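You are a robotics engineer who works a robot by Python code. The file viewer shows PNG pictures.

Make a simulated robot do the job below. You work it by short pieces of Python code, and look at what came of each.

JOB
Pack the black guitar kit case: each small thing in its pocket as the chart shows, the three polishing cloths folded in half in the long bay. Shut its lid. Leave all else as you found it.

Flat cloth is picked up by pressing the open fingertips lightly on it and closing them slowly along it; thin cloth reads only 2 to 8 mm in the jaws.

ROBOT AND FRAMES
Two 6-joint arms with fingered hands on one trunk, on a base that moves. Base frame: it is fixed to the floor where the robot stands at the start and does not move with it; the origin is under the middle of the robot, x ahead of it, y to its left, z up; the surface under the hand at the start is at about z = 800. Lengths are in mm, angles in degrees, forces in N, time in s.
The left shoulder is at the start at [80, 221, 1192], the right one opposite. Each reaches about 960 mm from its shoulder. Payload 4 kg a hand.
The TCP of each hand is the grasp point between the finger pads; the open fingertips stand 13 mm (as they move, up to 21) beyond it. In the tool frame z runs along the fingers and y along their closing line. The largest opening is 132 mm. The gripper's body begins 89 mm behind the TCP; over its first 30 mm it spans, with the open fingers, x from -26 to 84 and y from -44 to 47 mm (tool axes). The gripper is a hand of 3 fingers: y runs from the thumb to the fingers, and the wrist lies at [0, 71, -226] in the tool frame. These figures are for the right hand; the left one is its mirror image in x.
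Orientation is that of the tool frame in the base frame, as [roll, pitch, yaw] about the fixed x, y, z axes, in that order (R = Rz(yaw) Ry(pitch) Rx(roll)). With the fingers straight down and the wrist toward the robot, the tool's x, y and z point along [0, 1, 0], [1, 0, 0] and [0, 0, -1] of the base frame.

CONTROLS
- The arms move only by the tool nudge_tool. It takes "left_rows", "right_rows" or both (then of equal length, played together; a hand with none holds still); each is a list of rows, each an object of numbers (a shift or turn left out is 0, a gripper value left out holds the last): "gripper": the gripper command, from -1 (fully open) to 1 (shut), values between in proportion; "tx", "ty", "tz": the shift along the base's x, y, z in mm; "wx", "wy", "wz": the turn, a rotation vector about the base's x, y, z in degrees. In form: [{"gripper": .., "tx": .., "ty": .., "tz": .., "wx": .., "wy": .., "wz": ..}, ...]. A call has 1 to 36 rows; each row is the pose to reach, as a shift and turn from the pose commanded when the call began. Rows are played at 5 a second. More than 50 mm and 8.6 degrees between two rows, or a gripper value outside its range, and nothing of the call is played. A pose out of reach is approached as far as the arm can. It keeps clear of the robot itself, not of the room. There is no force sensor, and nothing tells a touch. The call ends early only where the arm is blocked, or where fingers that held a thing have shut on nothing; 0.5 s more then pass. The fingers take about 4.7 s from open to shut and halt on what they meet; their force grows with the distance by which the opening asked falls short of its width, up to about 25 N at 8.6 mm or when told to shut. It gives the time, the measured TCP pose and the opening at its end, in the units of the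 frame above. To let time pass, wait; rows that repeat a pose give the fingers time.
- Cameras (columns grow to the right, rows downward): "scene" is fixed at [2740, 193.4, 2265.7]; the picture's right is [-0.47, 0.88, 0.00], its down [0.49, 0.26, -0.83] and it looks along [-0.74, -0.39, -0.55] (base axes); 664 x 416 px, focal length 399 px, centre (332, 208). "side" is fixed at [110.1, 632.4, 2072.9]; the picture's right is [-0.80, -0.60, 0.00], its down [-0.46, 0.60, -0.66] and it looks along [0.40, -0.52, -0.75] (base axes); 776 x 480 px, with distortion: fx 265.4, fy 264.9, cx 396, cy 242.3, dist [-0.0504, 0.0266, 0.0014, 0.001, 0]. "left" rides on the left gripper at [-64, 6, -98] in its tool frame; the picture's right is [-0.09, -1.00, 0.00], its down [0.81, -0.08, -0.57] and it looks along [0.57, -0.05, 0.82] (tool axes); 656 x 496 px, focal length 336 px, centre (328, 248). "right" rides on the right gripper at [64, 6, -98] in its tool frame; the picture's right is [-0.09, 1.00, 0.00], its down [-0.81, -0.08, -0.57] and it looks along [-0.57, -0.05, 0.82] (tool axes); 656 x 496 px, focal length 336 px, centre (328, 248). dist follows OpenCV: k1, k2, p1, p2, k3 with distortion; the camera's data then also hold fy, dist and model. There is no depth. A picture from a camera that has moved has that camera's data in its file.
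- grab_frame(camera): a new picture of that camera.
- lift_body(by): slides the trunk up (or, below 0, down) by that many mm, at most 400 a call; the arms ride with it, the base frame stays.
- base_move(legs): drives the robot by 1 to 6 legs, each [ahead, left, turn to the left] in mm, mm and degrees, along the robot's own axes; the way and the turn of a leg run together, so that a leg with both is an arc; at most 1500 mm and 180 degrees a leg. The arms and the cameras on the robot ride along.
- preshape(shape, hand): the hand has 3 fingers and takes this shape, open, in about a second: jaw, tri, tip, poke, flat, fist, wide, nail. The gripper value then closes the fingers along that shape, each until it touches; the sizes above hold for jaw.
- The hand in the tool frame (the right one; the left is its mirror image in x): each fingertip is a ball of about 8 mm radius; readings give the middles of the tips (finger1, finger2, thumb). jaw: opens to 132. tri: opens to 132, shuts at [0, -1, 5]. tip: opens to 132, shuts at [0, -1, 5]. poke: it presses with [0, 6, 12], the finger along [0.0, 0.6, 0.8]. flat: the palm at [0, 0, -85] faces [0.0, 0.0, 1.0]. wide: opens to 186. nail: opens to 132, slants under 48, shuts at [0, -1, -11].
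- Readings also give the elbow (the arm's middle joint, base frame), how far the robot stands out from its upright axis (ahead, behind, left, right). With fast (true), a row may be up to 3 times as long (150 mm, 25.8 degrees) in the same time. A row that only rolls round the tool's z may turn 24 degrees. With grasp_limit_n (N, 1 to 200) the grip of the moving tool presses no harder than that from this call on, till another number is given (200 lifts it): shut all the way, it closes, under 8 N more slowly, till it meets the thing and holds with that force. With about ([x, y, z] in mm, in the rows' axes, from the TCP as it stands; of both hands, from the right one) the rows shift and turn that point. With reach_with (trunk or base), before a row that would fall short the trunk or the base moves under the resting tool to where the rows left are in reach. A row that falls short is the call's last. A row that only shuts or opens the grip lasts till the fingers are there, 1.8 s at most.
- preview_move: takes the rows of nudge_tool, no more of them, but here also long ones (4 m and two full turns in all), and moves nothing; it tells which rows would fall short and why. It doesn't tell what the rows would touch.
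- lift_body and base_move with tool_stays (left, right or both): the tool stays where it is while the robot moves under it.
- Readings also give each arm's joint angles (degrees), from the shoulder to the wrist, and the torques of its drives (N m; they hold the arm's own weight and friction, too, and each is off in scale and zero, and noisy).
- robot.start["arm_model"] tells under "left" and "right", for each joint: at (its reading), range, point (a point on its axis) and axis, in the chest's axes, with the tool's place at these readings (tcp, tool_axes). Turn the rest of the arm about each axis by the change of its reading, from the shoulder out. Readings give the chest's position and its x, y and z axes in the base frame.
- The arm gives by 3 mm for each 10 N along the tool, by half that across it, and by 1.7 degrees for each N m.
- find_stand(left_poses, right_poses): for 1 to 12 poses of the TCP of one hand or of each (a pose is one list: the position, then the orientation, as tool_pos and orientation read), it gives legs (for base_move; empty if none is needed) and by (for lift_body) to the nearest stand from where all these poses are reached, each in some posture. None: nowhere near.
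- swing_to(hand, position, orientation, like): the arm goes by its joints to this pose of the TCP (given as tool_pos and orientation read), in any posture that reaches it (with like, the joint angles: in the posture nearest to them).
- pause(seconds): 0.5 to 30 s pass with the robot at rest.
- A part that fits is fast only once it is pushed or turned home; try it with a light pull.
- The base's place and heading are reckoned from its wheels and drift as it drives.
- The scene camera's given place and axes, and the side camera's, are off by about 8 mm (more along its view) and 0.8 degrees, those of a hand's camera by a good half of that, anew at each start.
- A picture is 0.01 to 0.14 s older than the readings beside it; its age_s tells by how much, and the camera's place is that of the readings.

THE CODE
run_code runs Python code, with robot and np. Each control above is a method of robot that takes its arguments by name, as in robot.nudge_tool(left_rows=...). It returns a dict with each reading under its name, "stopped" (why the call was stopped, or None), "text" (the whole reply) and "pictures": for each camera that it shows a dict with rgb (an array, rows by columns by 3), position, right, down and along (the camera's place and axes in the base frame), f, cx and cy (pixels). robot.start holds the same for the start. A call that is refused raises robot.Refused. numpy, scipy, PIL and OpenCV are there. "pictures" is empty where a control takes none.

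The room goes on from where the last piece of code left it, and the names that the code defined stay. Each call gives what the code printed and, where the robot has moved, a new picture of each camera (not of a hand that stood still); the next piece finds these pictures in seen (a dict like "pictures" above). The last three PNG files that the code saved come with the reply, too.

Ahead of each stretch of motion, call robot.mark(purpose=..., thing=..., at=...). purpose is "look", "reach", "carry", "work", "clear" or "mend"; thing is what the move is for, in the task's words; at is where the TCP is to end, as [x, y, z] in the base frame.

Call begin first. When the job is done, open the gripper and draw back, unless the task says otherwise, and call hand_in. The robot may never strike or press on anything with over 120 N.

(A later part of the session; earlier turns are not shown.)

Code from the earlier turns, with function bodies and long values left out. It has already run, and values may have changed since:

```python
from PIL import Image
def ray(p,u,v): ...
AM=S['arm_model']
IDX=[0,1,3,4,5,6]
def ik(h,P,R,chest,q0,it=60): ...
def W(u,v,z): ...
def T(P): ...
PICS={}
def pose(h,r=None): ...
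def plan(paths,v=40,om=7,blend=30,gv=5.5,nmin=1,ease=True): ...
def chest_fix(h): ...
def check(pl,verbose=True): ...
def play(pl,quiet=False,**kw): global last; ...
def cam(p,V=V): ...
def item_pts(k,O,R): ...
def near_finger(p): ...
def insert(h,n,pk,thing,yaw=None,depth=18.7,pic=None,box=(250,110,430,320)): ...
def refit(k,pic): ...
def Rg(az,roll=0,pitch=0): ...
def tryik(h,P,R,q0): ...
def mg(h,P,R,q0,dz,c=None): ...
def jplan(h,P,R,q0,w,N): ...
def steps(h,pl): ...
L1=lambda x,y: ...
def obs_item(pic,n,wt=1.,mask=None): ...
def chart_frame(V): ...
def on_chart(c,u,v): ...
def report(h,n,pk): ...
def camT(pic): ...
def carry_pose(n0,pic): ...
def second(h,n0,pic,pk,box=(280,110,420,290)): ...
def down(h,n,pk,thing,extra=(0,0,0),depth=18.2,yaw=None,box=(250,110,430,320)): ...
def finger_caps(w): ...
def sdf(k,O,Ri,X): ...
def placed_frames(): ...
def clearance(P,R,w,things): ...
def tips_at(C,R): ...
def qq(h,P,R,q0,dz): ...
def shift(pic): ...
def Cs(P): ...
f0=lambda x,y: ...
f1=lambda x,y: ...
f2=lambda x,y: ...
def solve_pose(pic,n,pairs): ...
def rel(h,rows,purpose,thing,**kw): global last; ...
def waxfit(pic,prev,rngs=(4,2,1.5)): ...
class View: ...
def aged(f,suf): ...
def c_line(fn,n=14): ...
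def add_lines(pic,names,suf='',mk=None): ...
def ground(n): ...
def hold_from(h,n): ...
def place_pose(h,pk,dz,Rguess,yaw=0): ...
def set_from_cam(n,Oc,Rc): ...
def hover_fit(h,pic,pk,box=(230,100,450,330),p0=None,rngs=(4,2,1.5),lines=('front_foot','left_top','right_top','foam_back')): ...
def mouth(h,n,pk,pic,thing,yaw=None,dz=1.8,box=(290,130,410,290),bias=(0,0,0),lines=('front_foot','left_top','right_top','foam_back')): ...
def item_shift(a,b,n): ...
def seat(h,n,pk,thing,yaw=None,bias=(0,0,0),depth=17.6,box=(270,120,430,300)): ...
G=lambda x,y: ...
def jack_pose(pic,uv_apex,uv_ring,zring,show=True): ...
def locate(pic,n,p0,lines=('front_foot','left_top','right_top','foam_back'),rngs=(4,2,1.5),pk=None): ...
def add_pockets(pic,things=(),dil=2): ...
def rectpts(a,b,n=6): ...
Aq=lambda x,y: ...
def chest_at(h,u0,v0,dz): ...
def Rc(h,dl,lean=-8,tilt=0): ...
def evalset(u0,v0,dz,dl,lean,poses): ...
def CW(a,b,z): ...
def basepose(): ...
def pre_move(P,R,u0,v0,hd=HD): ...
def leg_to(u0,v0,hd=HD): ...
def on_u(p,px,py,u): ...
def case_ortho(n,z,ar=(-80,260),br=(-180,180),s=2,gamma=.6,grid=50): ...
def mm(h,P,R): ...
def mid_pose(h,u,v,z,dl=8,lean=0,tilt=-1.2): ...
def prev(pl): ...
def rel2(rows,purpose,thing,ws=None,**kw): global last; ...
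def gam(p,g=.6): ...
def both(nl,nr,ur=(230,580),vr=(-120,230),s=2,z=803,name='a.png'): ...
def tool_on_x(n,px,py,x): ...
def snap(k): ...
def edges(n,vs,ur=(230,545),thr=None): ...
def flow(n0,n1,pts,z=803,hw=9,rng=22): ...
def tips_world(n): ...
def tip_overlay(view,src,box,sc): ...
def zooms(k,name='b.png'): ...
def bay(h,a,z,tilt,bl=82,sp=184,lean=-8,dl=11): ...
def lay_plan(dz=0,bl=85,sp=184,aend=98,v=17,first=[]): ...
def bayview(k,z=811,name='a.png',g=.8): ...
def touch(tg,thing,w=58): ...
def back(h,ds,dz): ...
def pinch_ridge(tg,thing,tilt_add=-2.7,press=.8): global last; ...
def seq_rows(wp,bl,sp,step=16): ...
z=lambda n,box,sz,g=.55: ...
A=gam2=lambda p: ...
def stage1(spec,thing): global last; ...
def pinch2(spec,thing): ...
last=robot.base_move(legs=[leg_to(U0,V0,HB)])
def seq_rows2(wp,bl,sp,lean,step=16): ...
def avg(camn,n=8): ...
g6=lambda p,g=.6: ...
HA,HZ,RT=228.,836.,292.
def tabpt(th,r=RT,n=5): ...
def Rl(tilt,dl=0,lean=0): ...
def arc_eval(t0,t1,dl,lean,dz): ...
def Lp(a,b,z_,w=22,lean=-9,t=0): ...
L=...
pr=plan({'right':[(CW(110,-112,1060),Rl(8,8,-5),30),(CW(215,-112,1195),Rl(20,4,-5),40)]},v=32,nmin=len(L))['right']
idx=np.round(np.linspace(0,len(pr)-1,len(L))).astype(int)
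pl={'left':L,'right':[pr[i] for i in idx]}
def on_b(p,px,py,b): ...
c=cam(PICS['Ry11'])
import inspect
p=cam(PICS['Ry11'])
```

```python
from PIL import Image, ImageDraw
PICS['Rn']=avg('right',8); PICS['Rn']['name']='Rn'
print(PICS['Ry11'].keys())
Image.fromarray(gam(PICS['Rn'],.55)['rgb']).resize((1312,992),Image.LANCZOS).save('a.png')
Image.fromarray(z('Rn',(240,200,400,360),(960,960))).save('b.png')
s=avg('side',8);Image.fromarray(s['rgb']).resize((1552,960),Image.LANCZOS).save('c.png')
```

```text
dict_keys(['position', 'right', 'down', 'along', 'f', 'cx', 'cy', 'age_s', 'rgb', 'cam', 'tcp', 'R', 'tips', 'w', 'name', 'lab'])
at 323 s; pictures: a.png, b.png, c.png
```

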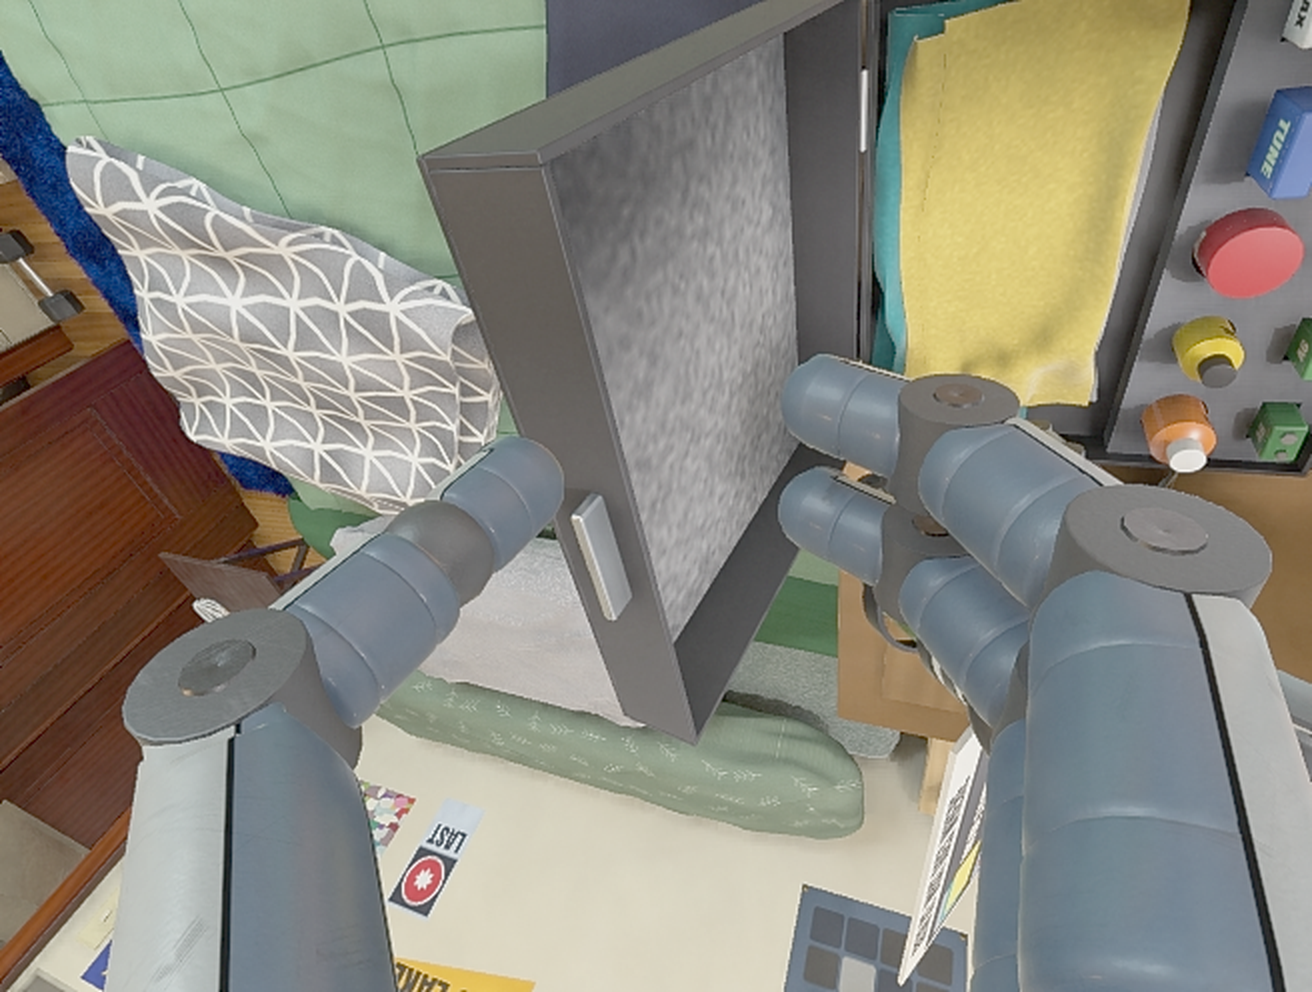

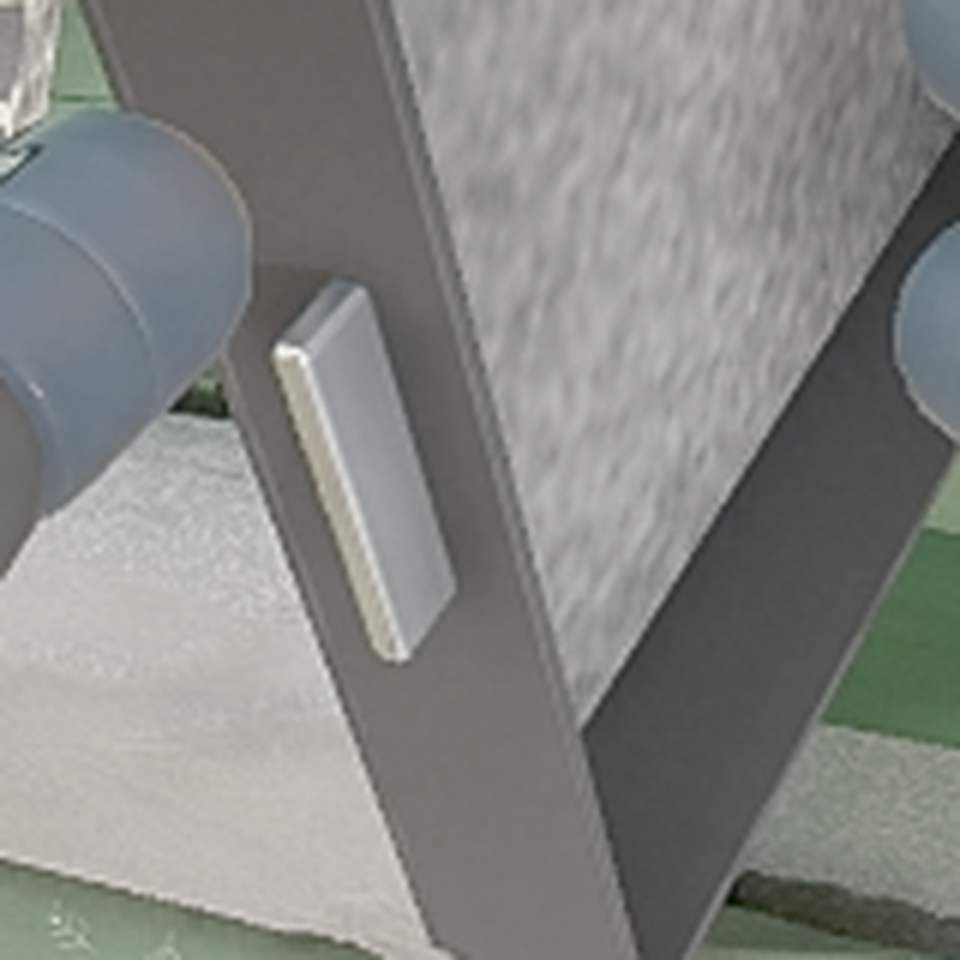

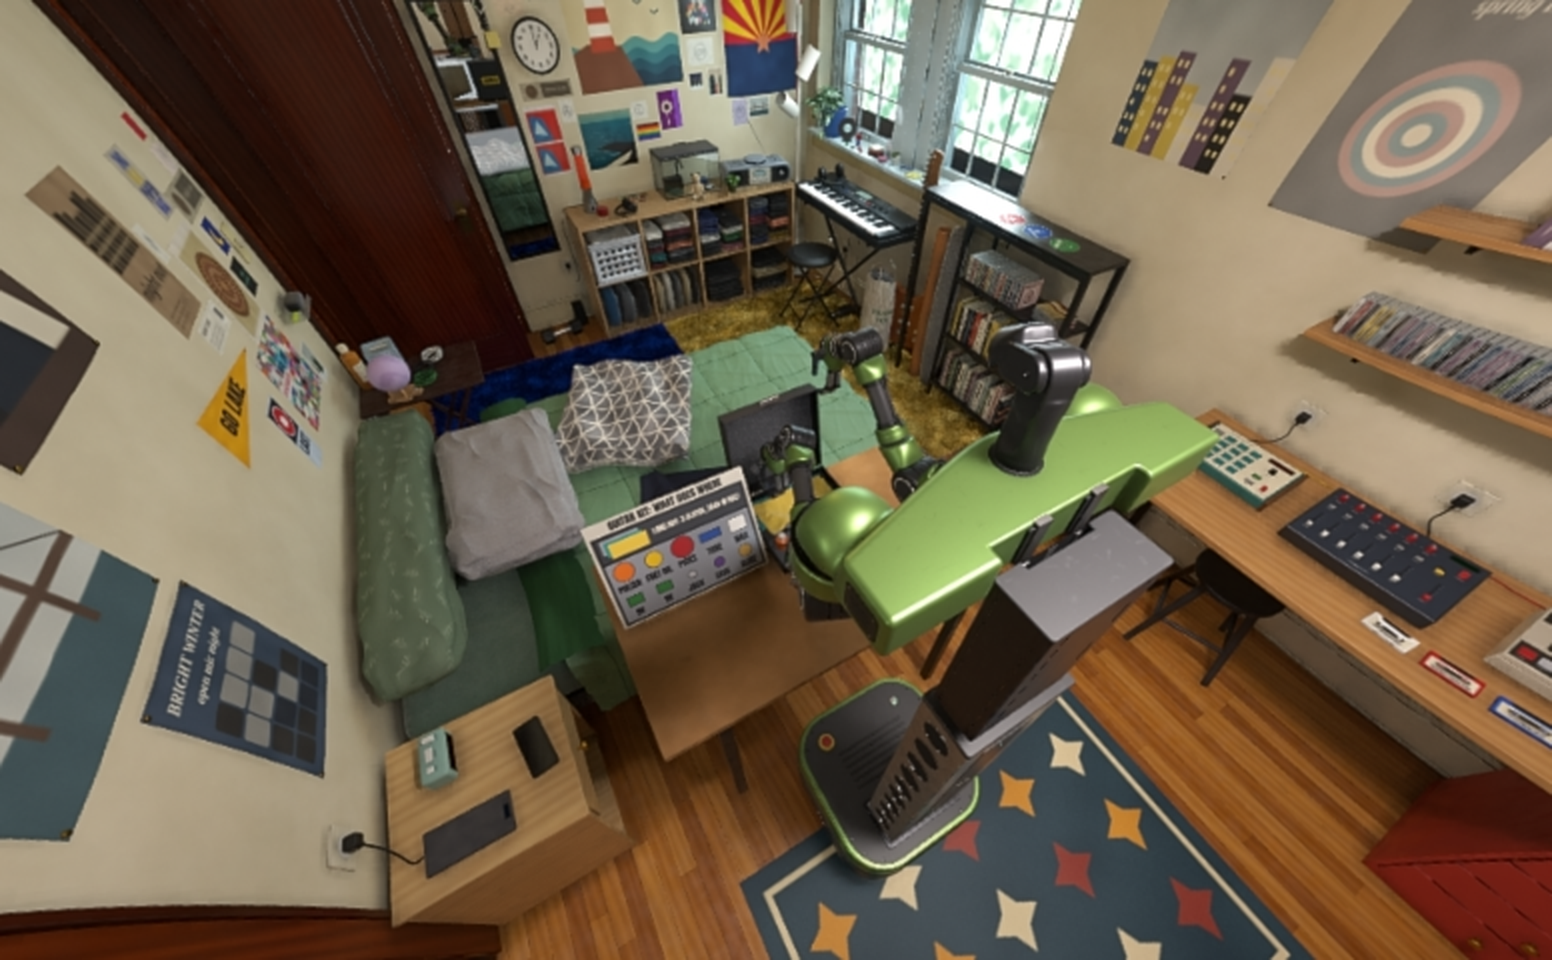

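```python
p=cam(PICS['Ry11'])
c1=on_b(p,419/2-.25,158/2-.25,-149.4);c2=on_b(p,541/2-.25,150/2-.25,-149.4);c3=on_b(p,696/2-.25,742/2-.25,149.4)
print(c1,c2,c3)
def on_plane(p,px,py,P0,nrm):
    o,d=ray(p,px,py);o2=Cs(o);d2=Cs(o+d)-o2;return (o2+d2*((P0-o2)@nrm)/(d2@nrm)).round(1)
nr=np.cross(c1-c2,c3-c2);nr/=np.linalg.norm(nr);print(nr)
for nm,(px,py) in [('near root outer',(296.5,246.6)),('near root rimside',(300.4,247.8)),('far root rimside',(315.6,297.8))]:
    print(nm,on_plane(p,px,py,c2,nr))
```

```text
[ 314.7 -149.4 1111.3] [ 272.4 -149.4 1116.6] [ 275.5  149.4 1109.6]
[0.1 0.  1. ]
near root outer [ 291.   -28.5 1111.6]
near root rimside [ 287.6  -28.1 1112. ]
far root rimside [ 288.1   31.1 1110.6]
at 323 s; pictures: none, as the robot has not moved
```

```python
print(AM['right']['range'], IDX)
print(last['chest_position'] if 'chest_position' in last else [k for k in last.keys()])
def tp(th,r=290.5,n=15.5,b=1.5):
    a_,z_=tabpt(th,r,n);return CW(a_,b,z_)
def mm2(h,P,R,dz=0,q0=None):
    q,e=ik(h,np.array(P)-[0,0,dz],R,chest_fix(h),last[h+'_joint angles'] if q0 is None else q0);rg=np.array(AM[h]['range']);m=np.minimum(q-rg[:,0],rg[:,1]-q)[IDX]
    return '%3d(j%d)'%(m.min(),IDX[int(m.argmin())]+1) if e<1 else '   -   '
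for dz in (0,100,200,-100):
    print('trunk',dz)
    for th in (99.5,85,70,55,40,25,10,0):
        s=''
        for phi in (-45,-30,-20,-10,0,10,20,30):
            R=Rl(90-th+phi,3,-5);s+=mm2('right',tp(th)-R@[0,0,5],R,dz)+' '
        print('%5.1f'%th,s)
```

```text
[[-107.0, 107.0], [-66.0, 124.0], [0.0, 0.0], [2.0, 147.0], [-164.0, 164.0], [-115.0, 115.0], [-172.0, 172.0]] [0, 1, 3, 4, 5, 6]
['stopped', 'text', 'clock', 'left_tool_pos', 'left_orientation', 'left_gripper_width', 'left_shape', 'left_fingertips', 'left_joint angles', 'left_joint torques', 'left_elbow', 'right_tool_pos', 'right_orientation', 'right_gripper_width', 'right_shape', 'right_fingertips', 'right_joint angles', 'right_joint torques', 'right_elbow', "left joints allow a turn about the tool's z of", "right joints allow a turn about the tool's z of", 'trunk travel left (down, up)', 'robot x, y, heading', 'stands out', 'chest position', 'chest axes', 'pictures']
trunk 0
 99.5    -       -       -       -     10(j7)  10(j7)  10(j7)  11(j7) 
 85.0    -     10(j7)  10(j7)   9(j7)   9(j7)  10(j7)  11(j7)  14(j7) 
 70.0   8(j6)  10(j7)  10(j7)  10(j7)  11(j7)  13(j7)  18(j7)  27(j7) 
 55.0  11(j6)  11(j7)  13(j7)  15(j7)  20(j7)  21(j4)  24(j4)  28(j4) 
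 40.0  15(j7)  19(j7)  18(j4)  19(j4)  21(j4)  26(j4)  32(j4)  27(j5) 
 25.0  20(j4)  21(j4)  24(j4)  29(j4)  36(j4)  32(j5)  19(j5)  10(j5) 
 10.0  30(j4)  37(j4)  42(j2)  35(j5)  24(j5)  15(j5)   8(j5)   0(j6) 
  0.0  43(j4)  45(j2)  33(j5)  24(j5)  16(j5)   3(j6)    -       -    
trunk 100
 99.5    -       -       -       -       -     12(j7)  13(j7)  15(j7) 
 85.0    -     10(j7)  10(j7)  11(j7)  12(j7)  13(j7)  16(j7)  22(j7) 
 70.0  11(j7)  11(j7)  12(j7)  13(j7)  16(j7)  21(j7)  30(j7)  41(j4) 
 55.0  13(j7)  15(j7)  18(j7)  23(j7)  32(j7)  34(j4)  38(j4)  44(j4) 
 40.0  19(j7)  27(j7)  31(j4)  33(j4)  37(j4)  43(j4)  31(j5)  18(j5) 
 25.0  34(j4)  37(j4)  42(j4)  46(j2)  36(j5)  25(j5)  16(j5)   9(j5) 
 10.0  47(j2)  47(j2)  39(j5)  29(j5)  21(j5)   5(j6)    -       -    
  0.0  50(j2)  36(j5)  28(j5)    -       -       -       -       -    
trunk 200
 99.5    -       -       -       -       -     16(j7)  18(j7)  23(j7) 
 85.0    -       -     12(j7)  13(j7)  15(j7)  18(j7)  24(j7)  36(j7) 
 70.0  12(j7)  13(j7)  15(j7)  17(j7)  22(j7)  32(j7)  51(j7)  57(j4) 
 55.0  15(j7)  19(j7)  24(j7)  34(j7)  47(j4)  51(j4)  49(j5)  28(j5) 
 40.0  24(j7)  39(j7)  47(j4)  51(j4)  53(j2)  34(j5)  22(j5)  14(j5) 
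 25.0  52(j4)  52(j2)  51(j2)  38(j5)  28(j5)  20(j5)    -       -    
 10.0  54(j2)  39(j5)  31(j5)    -       -       -       -       -    
  0.0  38(j5)    -       -       -       -       -       -       -    
trunk -100
 99.5    -       -       -       -      9(j7)   9(j7)   8(j7)   8(j7) 
 85.0    -     10(j7)   9(j7)   8(j7)   8(j7)   7(j7)   8(j7)   9(j7) 
 70.0    -      4(j6)   8(j7)   7(j7)   7(j7)   8(j7)  10(j7)  14(j7) 
 55.0    -      8(j7)   8(j7)   9(j7)  11(j7)  13(j4)  13(j4)  16(j4) 
 40.0  10(j6)  12(j7)   9(j4)   8(j4)   9(j4)  12(j4)  17(j4)  23(j4) 
 25.0  10(j4)   9(j4)  10(j4)  14(j4)  19(j4)  26(j4)  26(j5)  13(j5) 
 10.0  15(j4)  20(j4)  26(j4)  32(j4)  30(j5)  18(j5)   8(j5)   0(j5) 
  0.0  25(j4)  34(j4)  40(j5)  27(j5)  17(j5)   8(j5)   1(j5)    -
at 323 s; pictures: none, as the robot has not moved
```

```python
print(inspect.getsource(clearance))
print(last['right_fingertips'],last['left_fingertips'],last['right_gripper_width'],last['left_gripper_width'])
for h in('left','right'):
    P,R=pose(h);print(h,Cs(P),T(P),R.round(2))
R=Rl(-9.5,3,-5)
print('tool axes in case frame');
for i in range(3): print((Cs(R[:,i]*100)-Cs(np.zeros(3))).round(1))
R=Rl(-9.5,0,0)
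for i in range(3): print((Cs(R[:,i]*100)-Cs(np.zeros(3))).round(1))
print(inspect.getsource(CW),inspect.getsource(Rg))
```

```text
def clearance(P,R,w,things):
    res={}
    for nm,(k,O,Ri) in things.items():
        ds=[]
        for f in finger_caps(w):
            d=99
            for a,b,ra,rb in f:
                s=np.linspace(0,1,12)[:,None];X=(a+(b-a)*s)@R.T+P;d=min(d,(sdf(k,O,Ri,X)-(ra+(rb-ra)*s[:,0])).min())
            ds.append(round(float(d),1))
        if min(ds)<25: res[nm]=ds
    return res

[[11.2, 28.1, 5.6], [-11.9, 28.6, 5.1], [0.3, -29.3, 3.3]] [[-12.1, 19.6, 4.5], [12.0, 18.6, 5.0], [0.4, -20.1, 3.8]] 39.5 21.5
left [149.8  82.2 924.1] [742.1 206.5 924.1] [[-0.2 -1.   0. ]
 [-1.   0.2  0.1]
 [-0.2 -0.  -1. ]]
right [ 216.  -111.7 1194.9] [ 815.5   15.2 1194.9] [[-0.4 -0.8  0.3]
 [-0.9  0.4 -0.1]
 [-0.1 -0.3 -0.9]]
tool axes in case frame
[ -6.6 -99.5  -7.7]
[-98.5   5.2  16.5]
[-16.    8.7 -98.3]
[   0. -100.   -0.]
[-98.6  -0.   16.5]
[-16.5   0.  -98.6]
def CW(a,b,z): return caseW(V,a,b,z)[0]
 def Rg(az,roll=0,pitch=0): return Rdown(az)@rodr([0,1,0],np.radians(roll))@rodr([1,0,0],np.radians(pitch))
at 323 s; pictures: none, as the robot has not moved
```

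```python
DL,LN=2,-2
def lidp(th,phi=0,r=290.5,n=15.5,w=4,b=1.5):
    R=Rl(90-th+phi,DL,LN);return tp(th,r,n,b)-R@[0,0,4.5],R,w
for th in(99.5,90,80,70,60,50,40,30,20,10,3):
    phi=np.interp(th,[0,35,99.5],[-20,0,3]);P,R,_=lidp(th,phi);print(th,mm('right',P,R),end='; ')
print()
P1,R1,_=lidp(99.5,3,r=335);P2,R2,_=lidp(99.5,3,r=314)
RL=pose('left')[1]
RLe=Rc('left',25,-9,15)
pl=plan({'right':[(P1+W(-15,-10,8),R1,30),(P2,R2,28)],
         'left':[(CW(110,74,945),RL,22),(CW(-20,78,965),RL,22),(W(470,330,940),RLe,22)]},v=38,blend=40)
check(pl);prev(pl)
for P,R,w in pl['left']: print(T(P),Cs(P),'cam',T(P+R@[-64,6,-98]))
for P,R,w in pl['right']: print(Cs(P))
```

```text
99.5   9(j7); 90   8(j7); 80   8(j7); 70  10(j7); 60  15(j7); 50  21(j4); 40  22(j4); 30  29(j4); 20  37(j4); 10  43(j5); 3  38(j5); 
Traceback (most recent call last):
  File "code184", line 10, in <module>
    pl=plan({'right':[(P1+W(-15,-10,8),R1,30),(P2,R2,28)],
  File "code10", line 31, in plan
    cost=np.maximum(cost,c)
ValueError: operands could not be broadcast together with shapes (400,) (600,)
at 323 s; pictures: none, as the robot has not moved
```

```python
Pr,Rr=pose('right')
Rm_=Rl(3,3,-3)
pl=plan({'right':[(CW(265,-35,1185),Rm_,33),(P1,R1,28),(P2,R2,28)],
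         'left':[(CW(110,74,945),RL,22),(CW(-20,78,965),RL,22),(W(470,330,940),RLe,22)]},v=38,blend=40)
check(pl);prev(pl)
for P,R,w in pl['left']: print(T(P),Cs(P),'cam',T(P+R@[-64,6,-98]))
for P,R,w in pl['right']: print(Cs(P))
```

```text
right 13 rows; margin 2 err 0.0 elbow z 1153 q [ -14.6   69.3    0.    38.5   -8.1  -74.5 -163.2]
left 13 rows; margin 14 err 0.0 elbow z 1040 q [ -28.2  -20.5    0.   132.5  -43.7  -78.7 -130.6]
every row is in reach
[735.6 204.9 927.5] [143.2  80.8 927.5] cam [ 718.7  249.9 1034.4]
[723.3 201.9 934. ] [130.9  78.3 934. ] cam [ 706.5  247.  1040.9]
[706.6 198.9 941.2] [114.1  75.9 941.2] cam [ 689.8  244.  1048. ]
[679.  196.9 948.3] [ 86.4  74.9 948.3] cam [ 662.2  241.9 1055.2]
[645.4 196.4 953.8] [ 52.8  75.8 953.8] cam [ 628.6  241.5 1060.7]
[611.6 196.2 959. ] [ 19.   76.8 959. ] cam [ 594.8  241.3 1065.9]
[578.5 202.9 962. ] [-13.8  84.7 962. ] cam [ 561.7  247.9 1068.9]
[551.6 223.5 959.8] [-39.9 106.4 959.8] cam [ 526.9  268.1 1065.4]
[531.  250.2 954.9] [-59.5 133.8 954.9] cam [ 498.7  293.9 1058.7]
[510.5 277.  949.9] [-79.  161.4 949.9] cam [ 470.7  319.5 1051.6]
[490.  303.9 944.9] [-98.4 189.  944.9] cam [ 442.9  344.6 1044.2]
[475.6 322.6 941.4] [-112.1  208.3  941.4] cam [ 423.6  362.1 1038.7]
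[470. 330. 940.] [-117.4  215.8  940. ] cam [ 416.1  368.9 1036.5]
[ 224.1  -99.1 1193.3]
[ 239.3  -75.3 1190.2]
[ 256.7  -48.8 1186.2]
[ 270.5  -30.3 1181.7]
[ 280.   -19.1 1177.6]
[ 288.1  -10.3 1173.2]
[ 294.1   -3.6 1168.2]
[ 296.7   -0.2 1163.9]
[ 297.5    1.2 1159.9]
[ 297.     1.3 1155.8]
[ 296.3    1.3 1151.6]
[ 295.8    1.3 1148.7]
[ 295.6    1.3 1147.6]
at 323 s; pictures: scene, side
```

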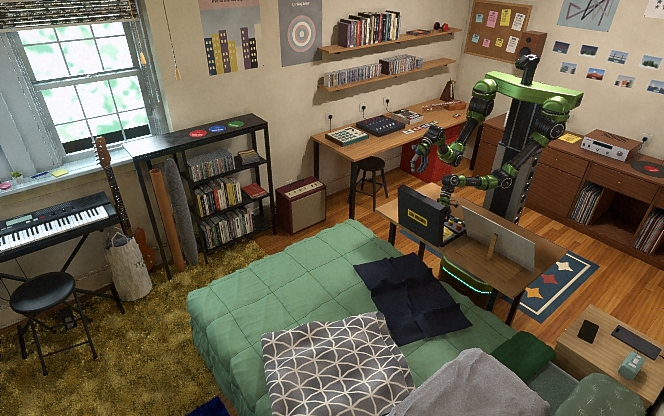

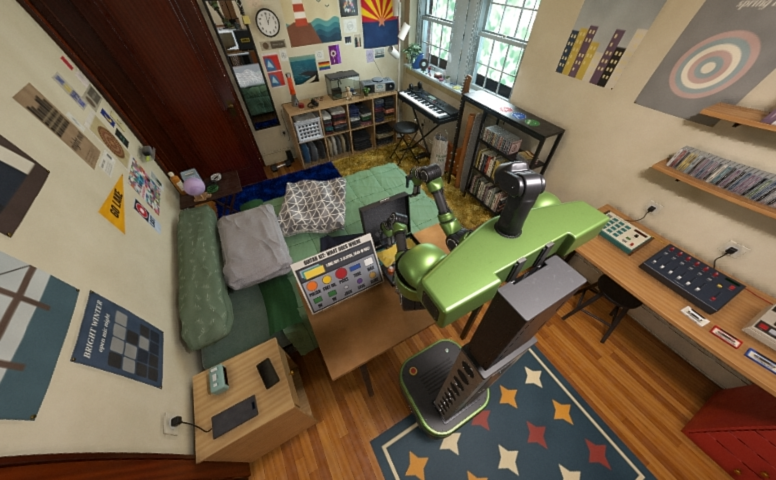

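```python
robot.mark(purpose='reach',thing='lid of the guitar kit case',at=P2.round(1).tolist())
play(pl)
snap('d1')
Image.fromarray(z('Rd1',(200,120,460,380),(900,900))).save('a.png')
print(last['right_fingertips'])
```

```text
t 326.9 stopped: None
  right T [ 891.8  132.9 1149.7] miss [1.6 1.2 2.1] [-0.2  0.3  0.2] w 30.0 q [ -15.   70.    0.   37.   -8.  -74. -163.]
  left T [470.5 330.9 939.8] miss [ 0.8  0.6 -0.2] [ 0.1  0.1 -0.1] w 21.5 q [ -28.  -20.    0.  132.  -44.  -79. -131.]
[[11.8, 22.2, 4.5], [-12.0, 21.9, 5.2], [-0.4, -22.9, 3.6]]
at 327 s; pictures: scene, right, left, side, a.png
```

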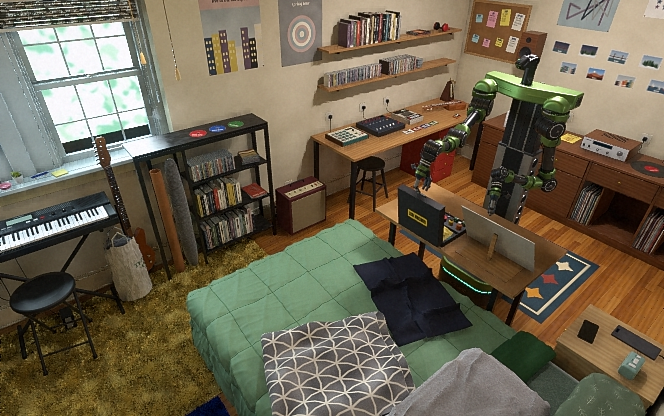

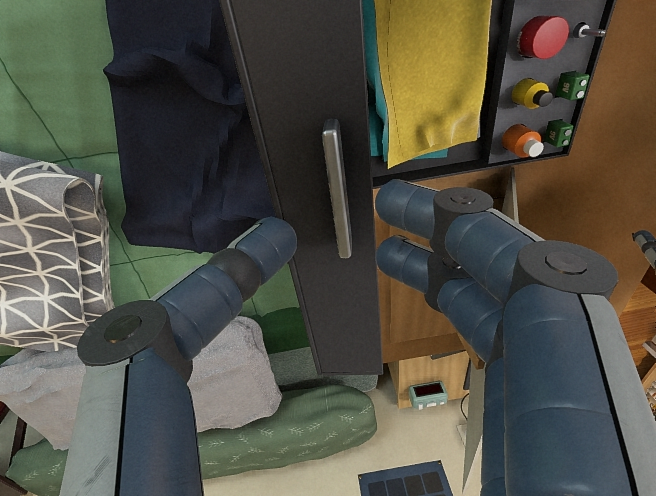

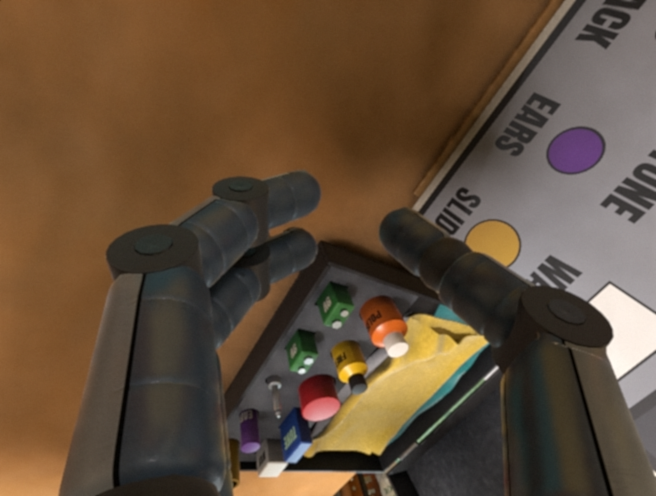

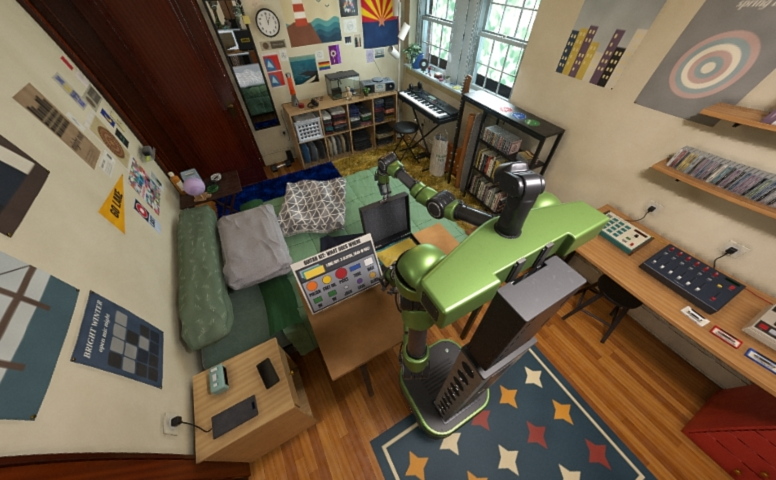

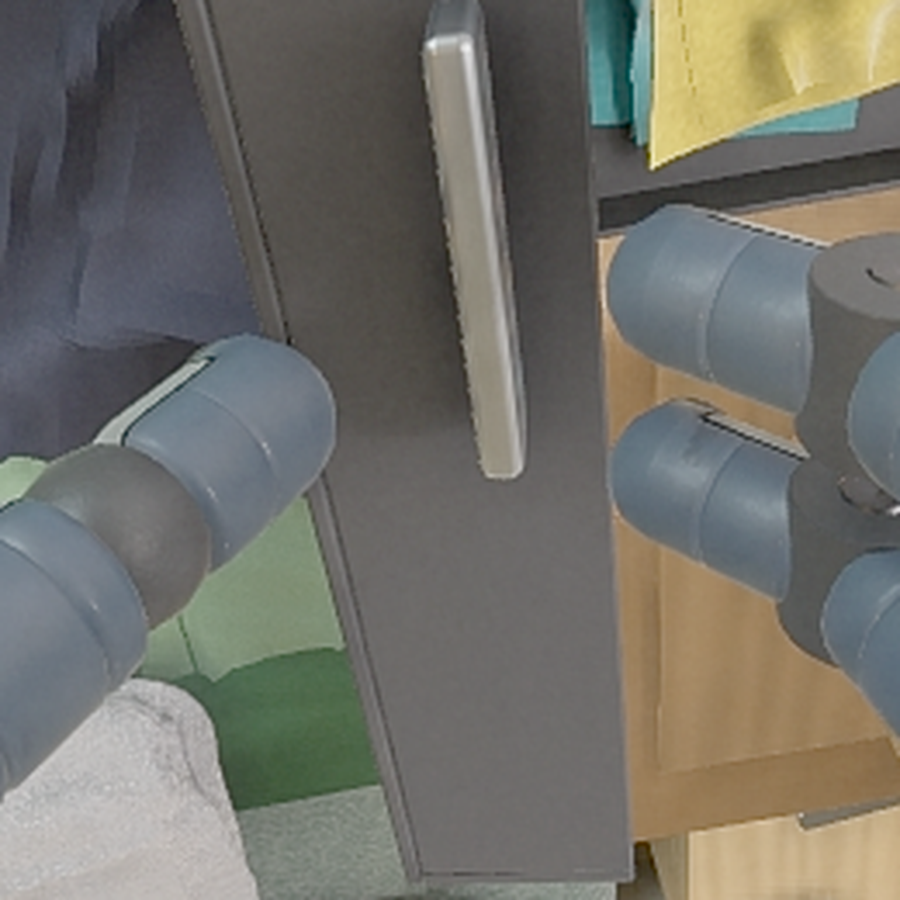

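```python
pa=cam(PICS['Ry11']);pb=cam(PICS['Rd1'])
def tri2(pa,xa,pb,xb):
    o1,d1=ray(pa,*xa);o2,d2=ray(pb,*xb);A=np.stack([d1,-d2],1);t=np.linalg.lstsq(A,o2-o1,rcond=None)[0];X1=o1+d1*t[0];X2=o2+d2*t[1];return Cs((X1+X2)/2).round(1),np.linalg.norm(X1-X2).round(1)
k=260/900
for nm,xa,xb in [('near mid',(240+290/6-.5,200+352/6-.5),(200+448*k-.5,120+43*k-.5)),('far mid',(240+395/6-.5,200+659/6-.5),(200+503*k-.5,120+476*k-.5)),
   ('far rim',(696/2-.5,742/2-.5),(200+631*k-.5,120+880*k-.5))]:
    X,e=tri2(pa,xa,pb,xb);t=np.radians(99.5);d=X[[0,2]]-[HA,HZ]
    print(nm,X,e,'r',(d@[-np.cos(t),np.sin(t)]).round(1),'n',(d@[np.sin(t),np.cos(t)]).round(1))
P,R=pose('right');print(Cs(P+R@[0,0,4.5]))
```

```text
near mid [ 292.6  -27.7 1124.3] 0.3 r 295.0 n 16.1
far mid [ 292.2   30.6 1124.5] 0.7 r 295.1 n 15.7
far rim [ 275.8  150.7 1109.9] 2.2 r 278.0 n 1.9
[ 296.1    3.2 1145.2]
at 327 s; pictures: none, as the robot has not moved
```

```python
P3,R3,_=lidp(99.5,2,r=290,n=15.9)
pl=plan({'right':[(P3,R3,16)]},v=10,nmin=4)
pl['right']+= [(P3,R3,10),(P3,R3,0)]
robot.mark(purpose='reach',thing='tab of the lid',at=P3.round(1).tolist())
play(pl,grasp_limit_n=6)
snap('d2');print(last['right_fingertips'],Cs(pose('right')[0]),last['right_joint torques'])
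Image.fromarray(z('Rd2',(200,120,460,380),(900,900))).save('a.png')
```

```text
t 330.2 stopped: None
  right T [ 886.1  130.5 1122.7] miss [-1.4 -0.  -1.2] [0.1 0.1 0.2] w 11.0 q [ -14.   68.    0.   38.   -8.  -73. -163.]
[[12.3, 9.2, 4.6], [-12.5, 11.1, 4.1], [0.1, -9.6, 1.6]] [ 290.9    0.8 1122.7] [2.64, 18.34, 1.3, 9.38, -0.31, 0.25, -0.21]
at 330 s; pictures: scene, right, side, a.png
```

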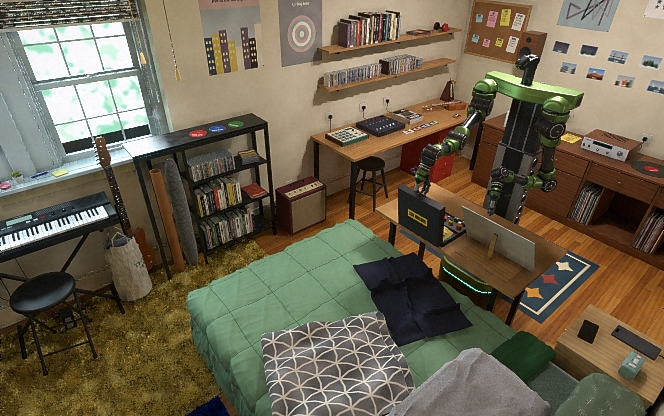

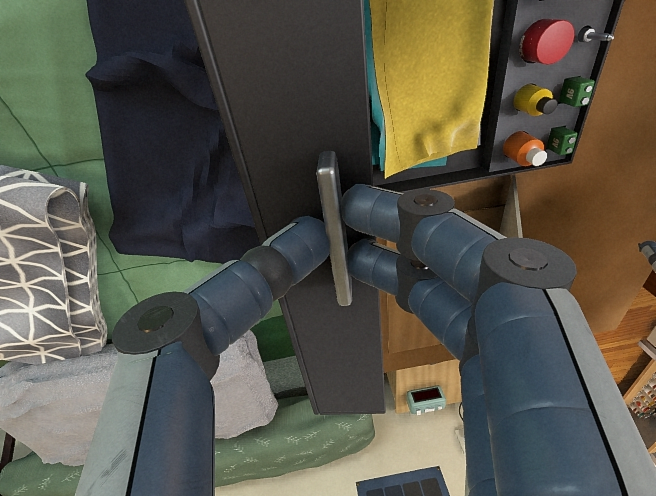

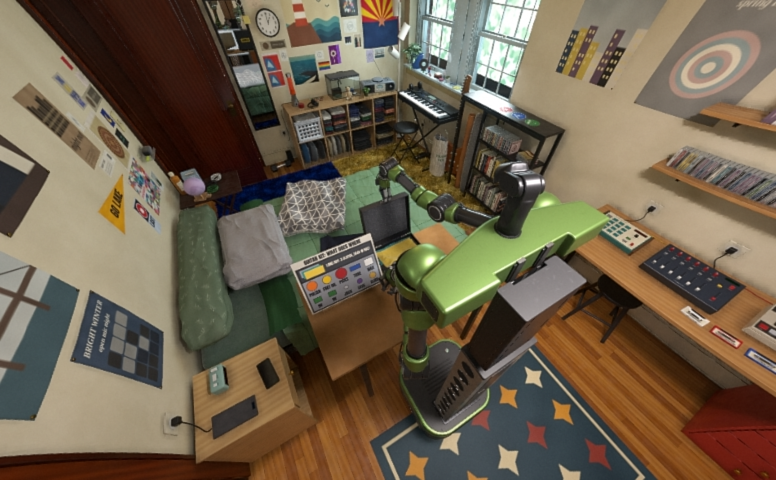

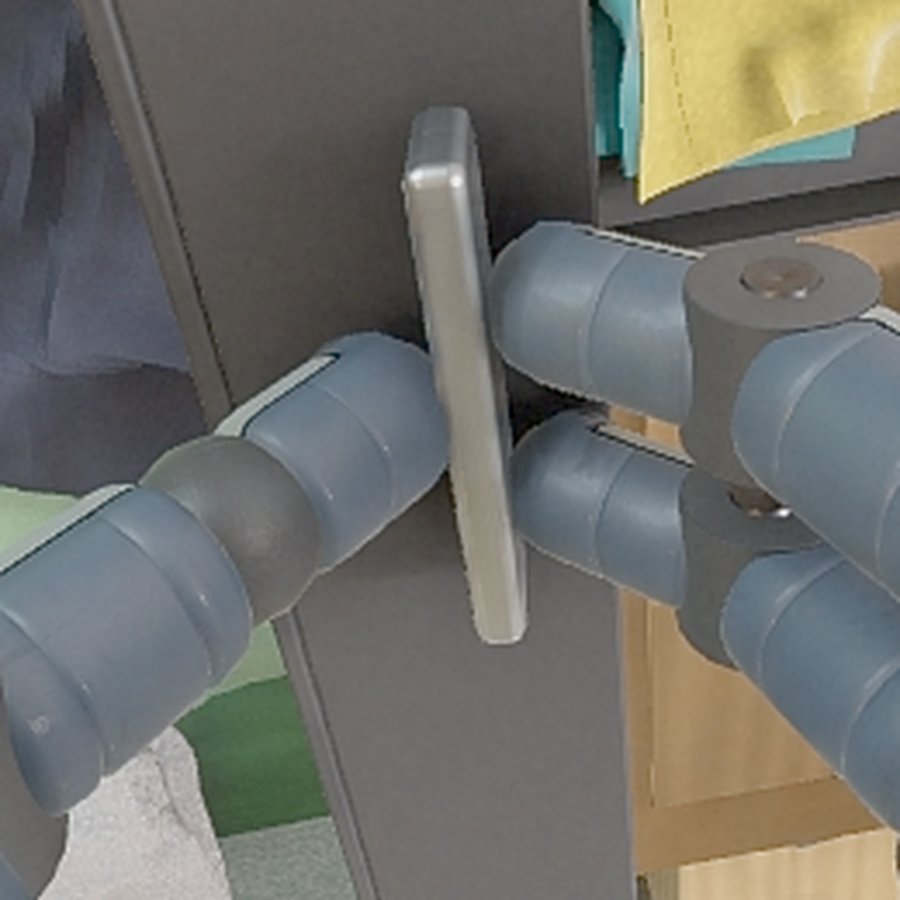

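```python
P,R=pose('right');X=Cs(P+R@[0,0,3.2]);t=np.radians(99.5);d=X[[0,2]]-[HA,HZ]
r0=d@[-np.cos(t),np.sin(t)];n0=d@[np.sin(t),np.cos(t)];b0=X[1];print(r0,n0,b0)
PHI=lambda th:np.interp(th,[0,12,30,70,99.5],[-25,-16,-8,-4,2])
def arcp(th,dr=0,w=0,dn=0):
    R=Rl(90-th+PHI(th),DL,LN);return tp(th,r0+dr,n0+dn,b0)-R@[0,0,3.2],R,w
ths=[98.5,96,92.5,88.5,84,79.5,75,70.5,66,61.5,57,53,50,48.5]
pl={'right':[arcp(t) for t in ths]}
check(pl)
robot.mark(purpose='work',thing='lid of the guitar kit case',at=pl['right'][-1][0].round(1).tolist())
play(pl)
snap('d3');print(last['right_fingertips'],Cs(pose('right')[0]),last['right_joint torques'])
Image.fromarray(z('Rd3',(200,120,460,380),(900,900))).save('a.png')
Image.fromarray(np.hstack([z('Ld1',(200,200,520,496),(640,592)),z('Ld3',(200,200,520,496),(640,592))])).save('b.png')
```

```text
289.9491257473394 14.801623342954045 0.921621051328718
right 14 rows; margin 8 err 0.0 elbow z 1042 q [ -30.8   -0.3    0.   126.3  -35.3  -57.2 -148.3]
t 333.5 stopped: None
  right T [ 638.8  119.9 1066.1] miss [-2.2 -0.5  0.5] [-0.2 -0.5 -0. ] w 9.5 q [ -31.   -1.    0.  126.  -36.  -57. -148.]
[[12.3, 9.2, 4.6], [-12.5, 11.1, 4.1], [0.1, -9.6, 1.6]] [  43.3   -0.5 1066.1] [2.88, 5.29, 0.97, 8.35, -1.28, 0.51, -0.28]
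at 334 s; pictures: scene, right, side, a.png, b.png
```

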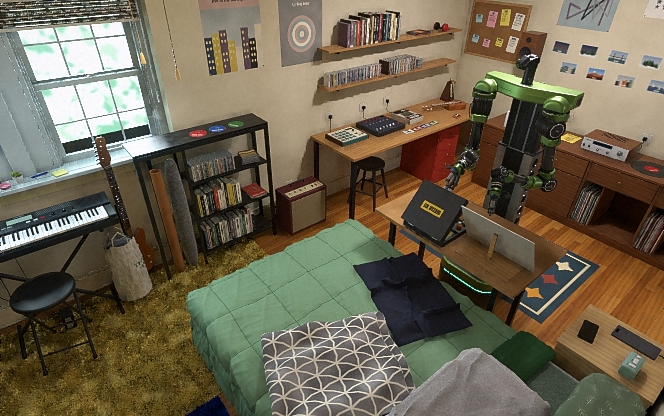

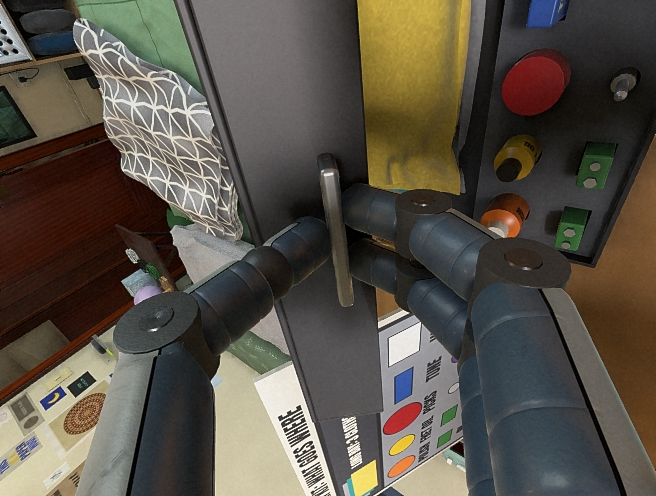

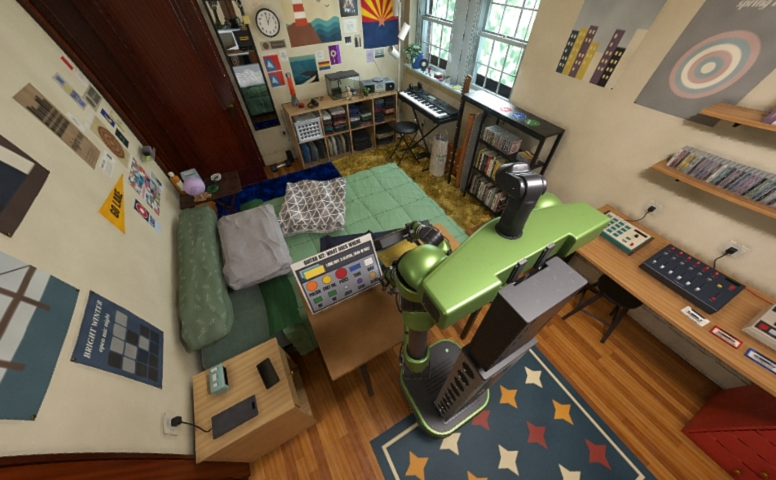

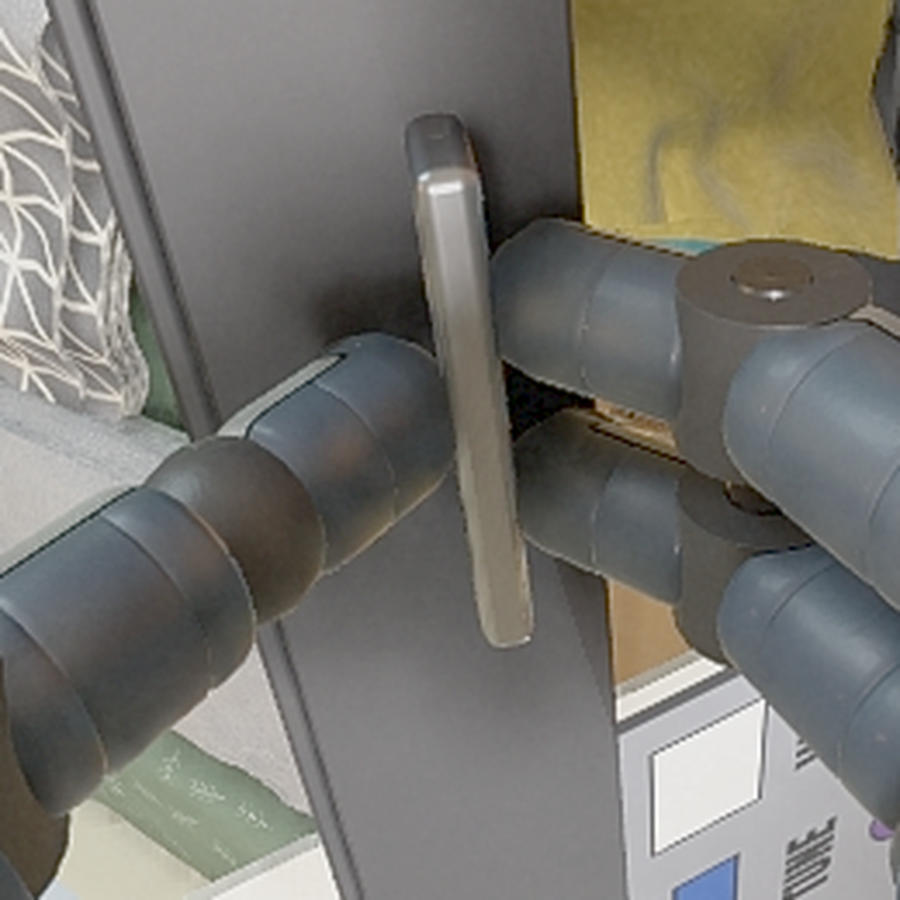

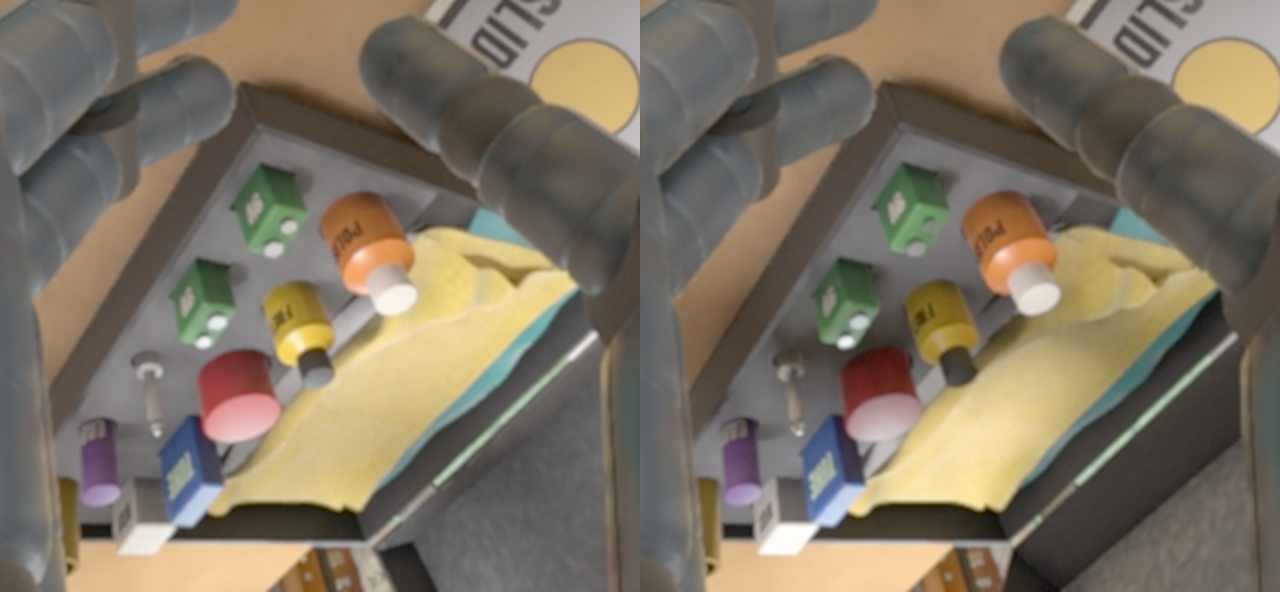

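```python
ths=[47,44,40,35.5,31,26.5,22,17.5,13.5,10,7,4.8,3.2,2.0,1.2]
pl={'right':[arcp(t) for t in ths]}
check(pl);ok=prev(pl)
P,R,_=pl['right'][-1];print('wrist',T(P+R@[0,71,-226]),'cam',T(P+R@[64,6,-98]))
if ok:
    robot.mark(purpose='work',thing='lid of the guitar kit case',at=pl['right'][-1][0].round(1).tolist())
    play(pl)
    snap('d4');print(last['right_fingertips'],Cs(pose('right')[0]),last['right_joint torques'])
    Image.fromarray(z('Rd4',(180,80,500,400),(900,900))).save('a.png')
    Image.fromarray(z('Ld4',(200,200,520,496),(960,888))).save('b.png')
```

```text
right 15 rows; margin 21 err 0.0 elbow z 1040 q [ -50.8  -19.     0.    87.9 -122.4  -61.2  -52.1]
every row is in reach
wrist [296.8 102.9 890.4] cam [443.5  46.6 891.6]
t 337.0 stopped: None
  right T [528.5 115.7 858.7] miss [-2.9 -0.3  0.5] [ 0.1 -0.1 -0.2] w 7.0 q [ -51.  -19.    0.   88. -122.  -62.  -52.]
[[11.8, 10.9, 5.2], [-11.6, 12.0, 5.6], [-0.6, -7.7, 2.3]] [-67.   -0.5 858.7] [4.13, 3.06, 1.34, 7.2, -0.42, -0.45, -0.17]
at 337 s; pictures: scene, right, side, a.png, b.png
```

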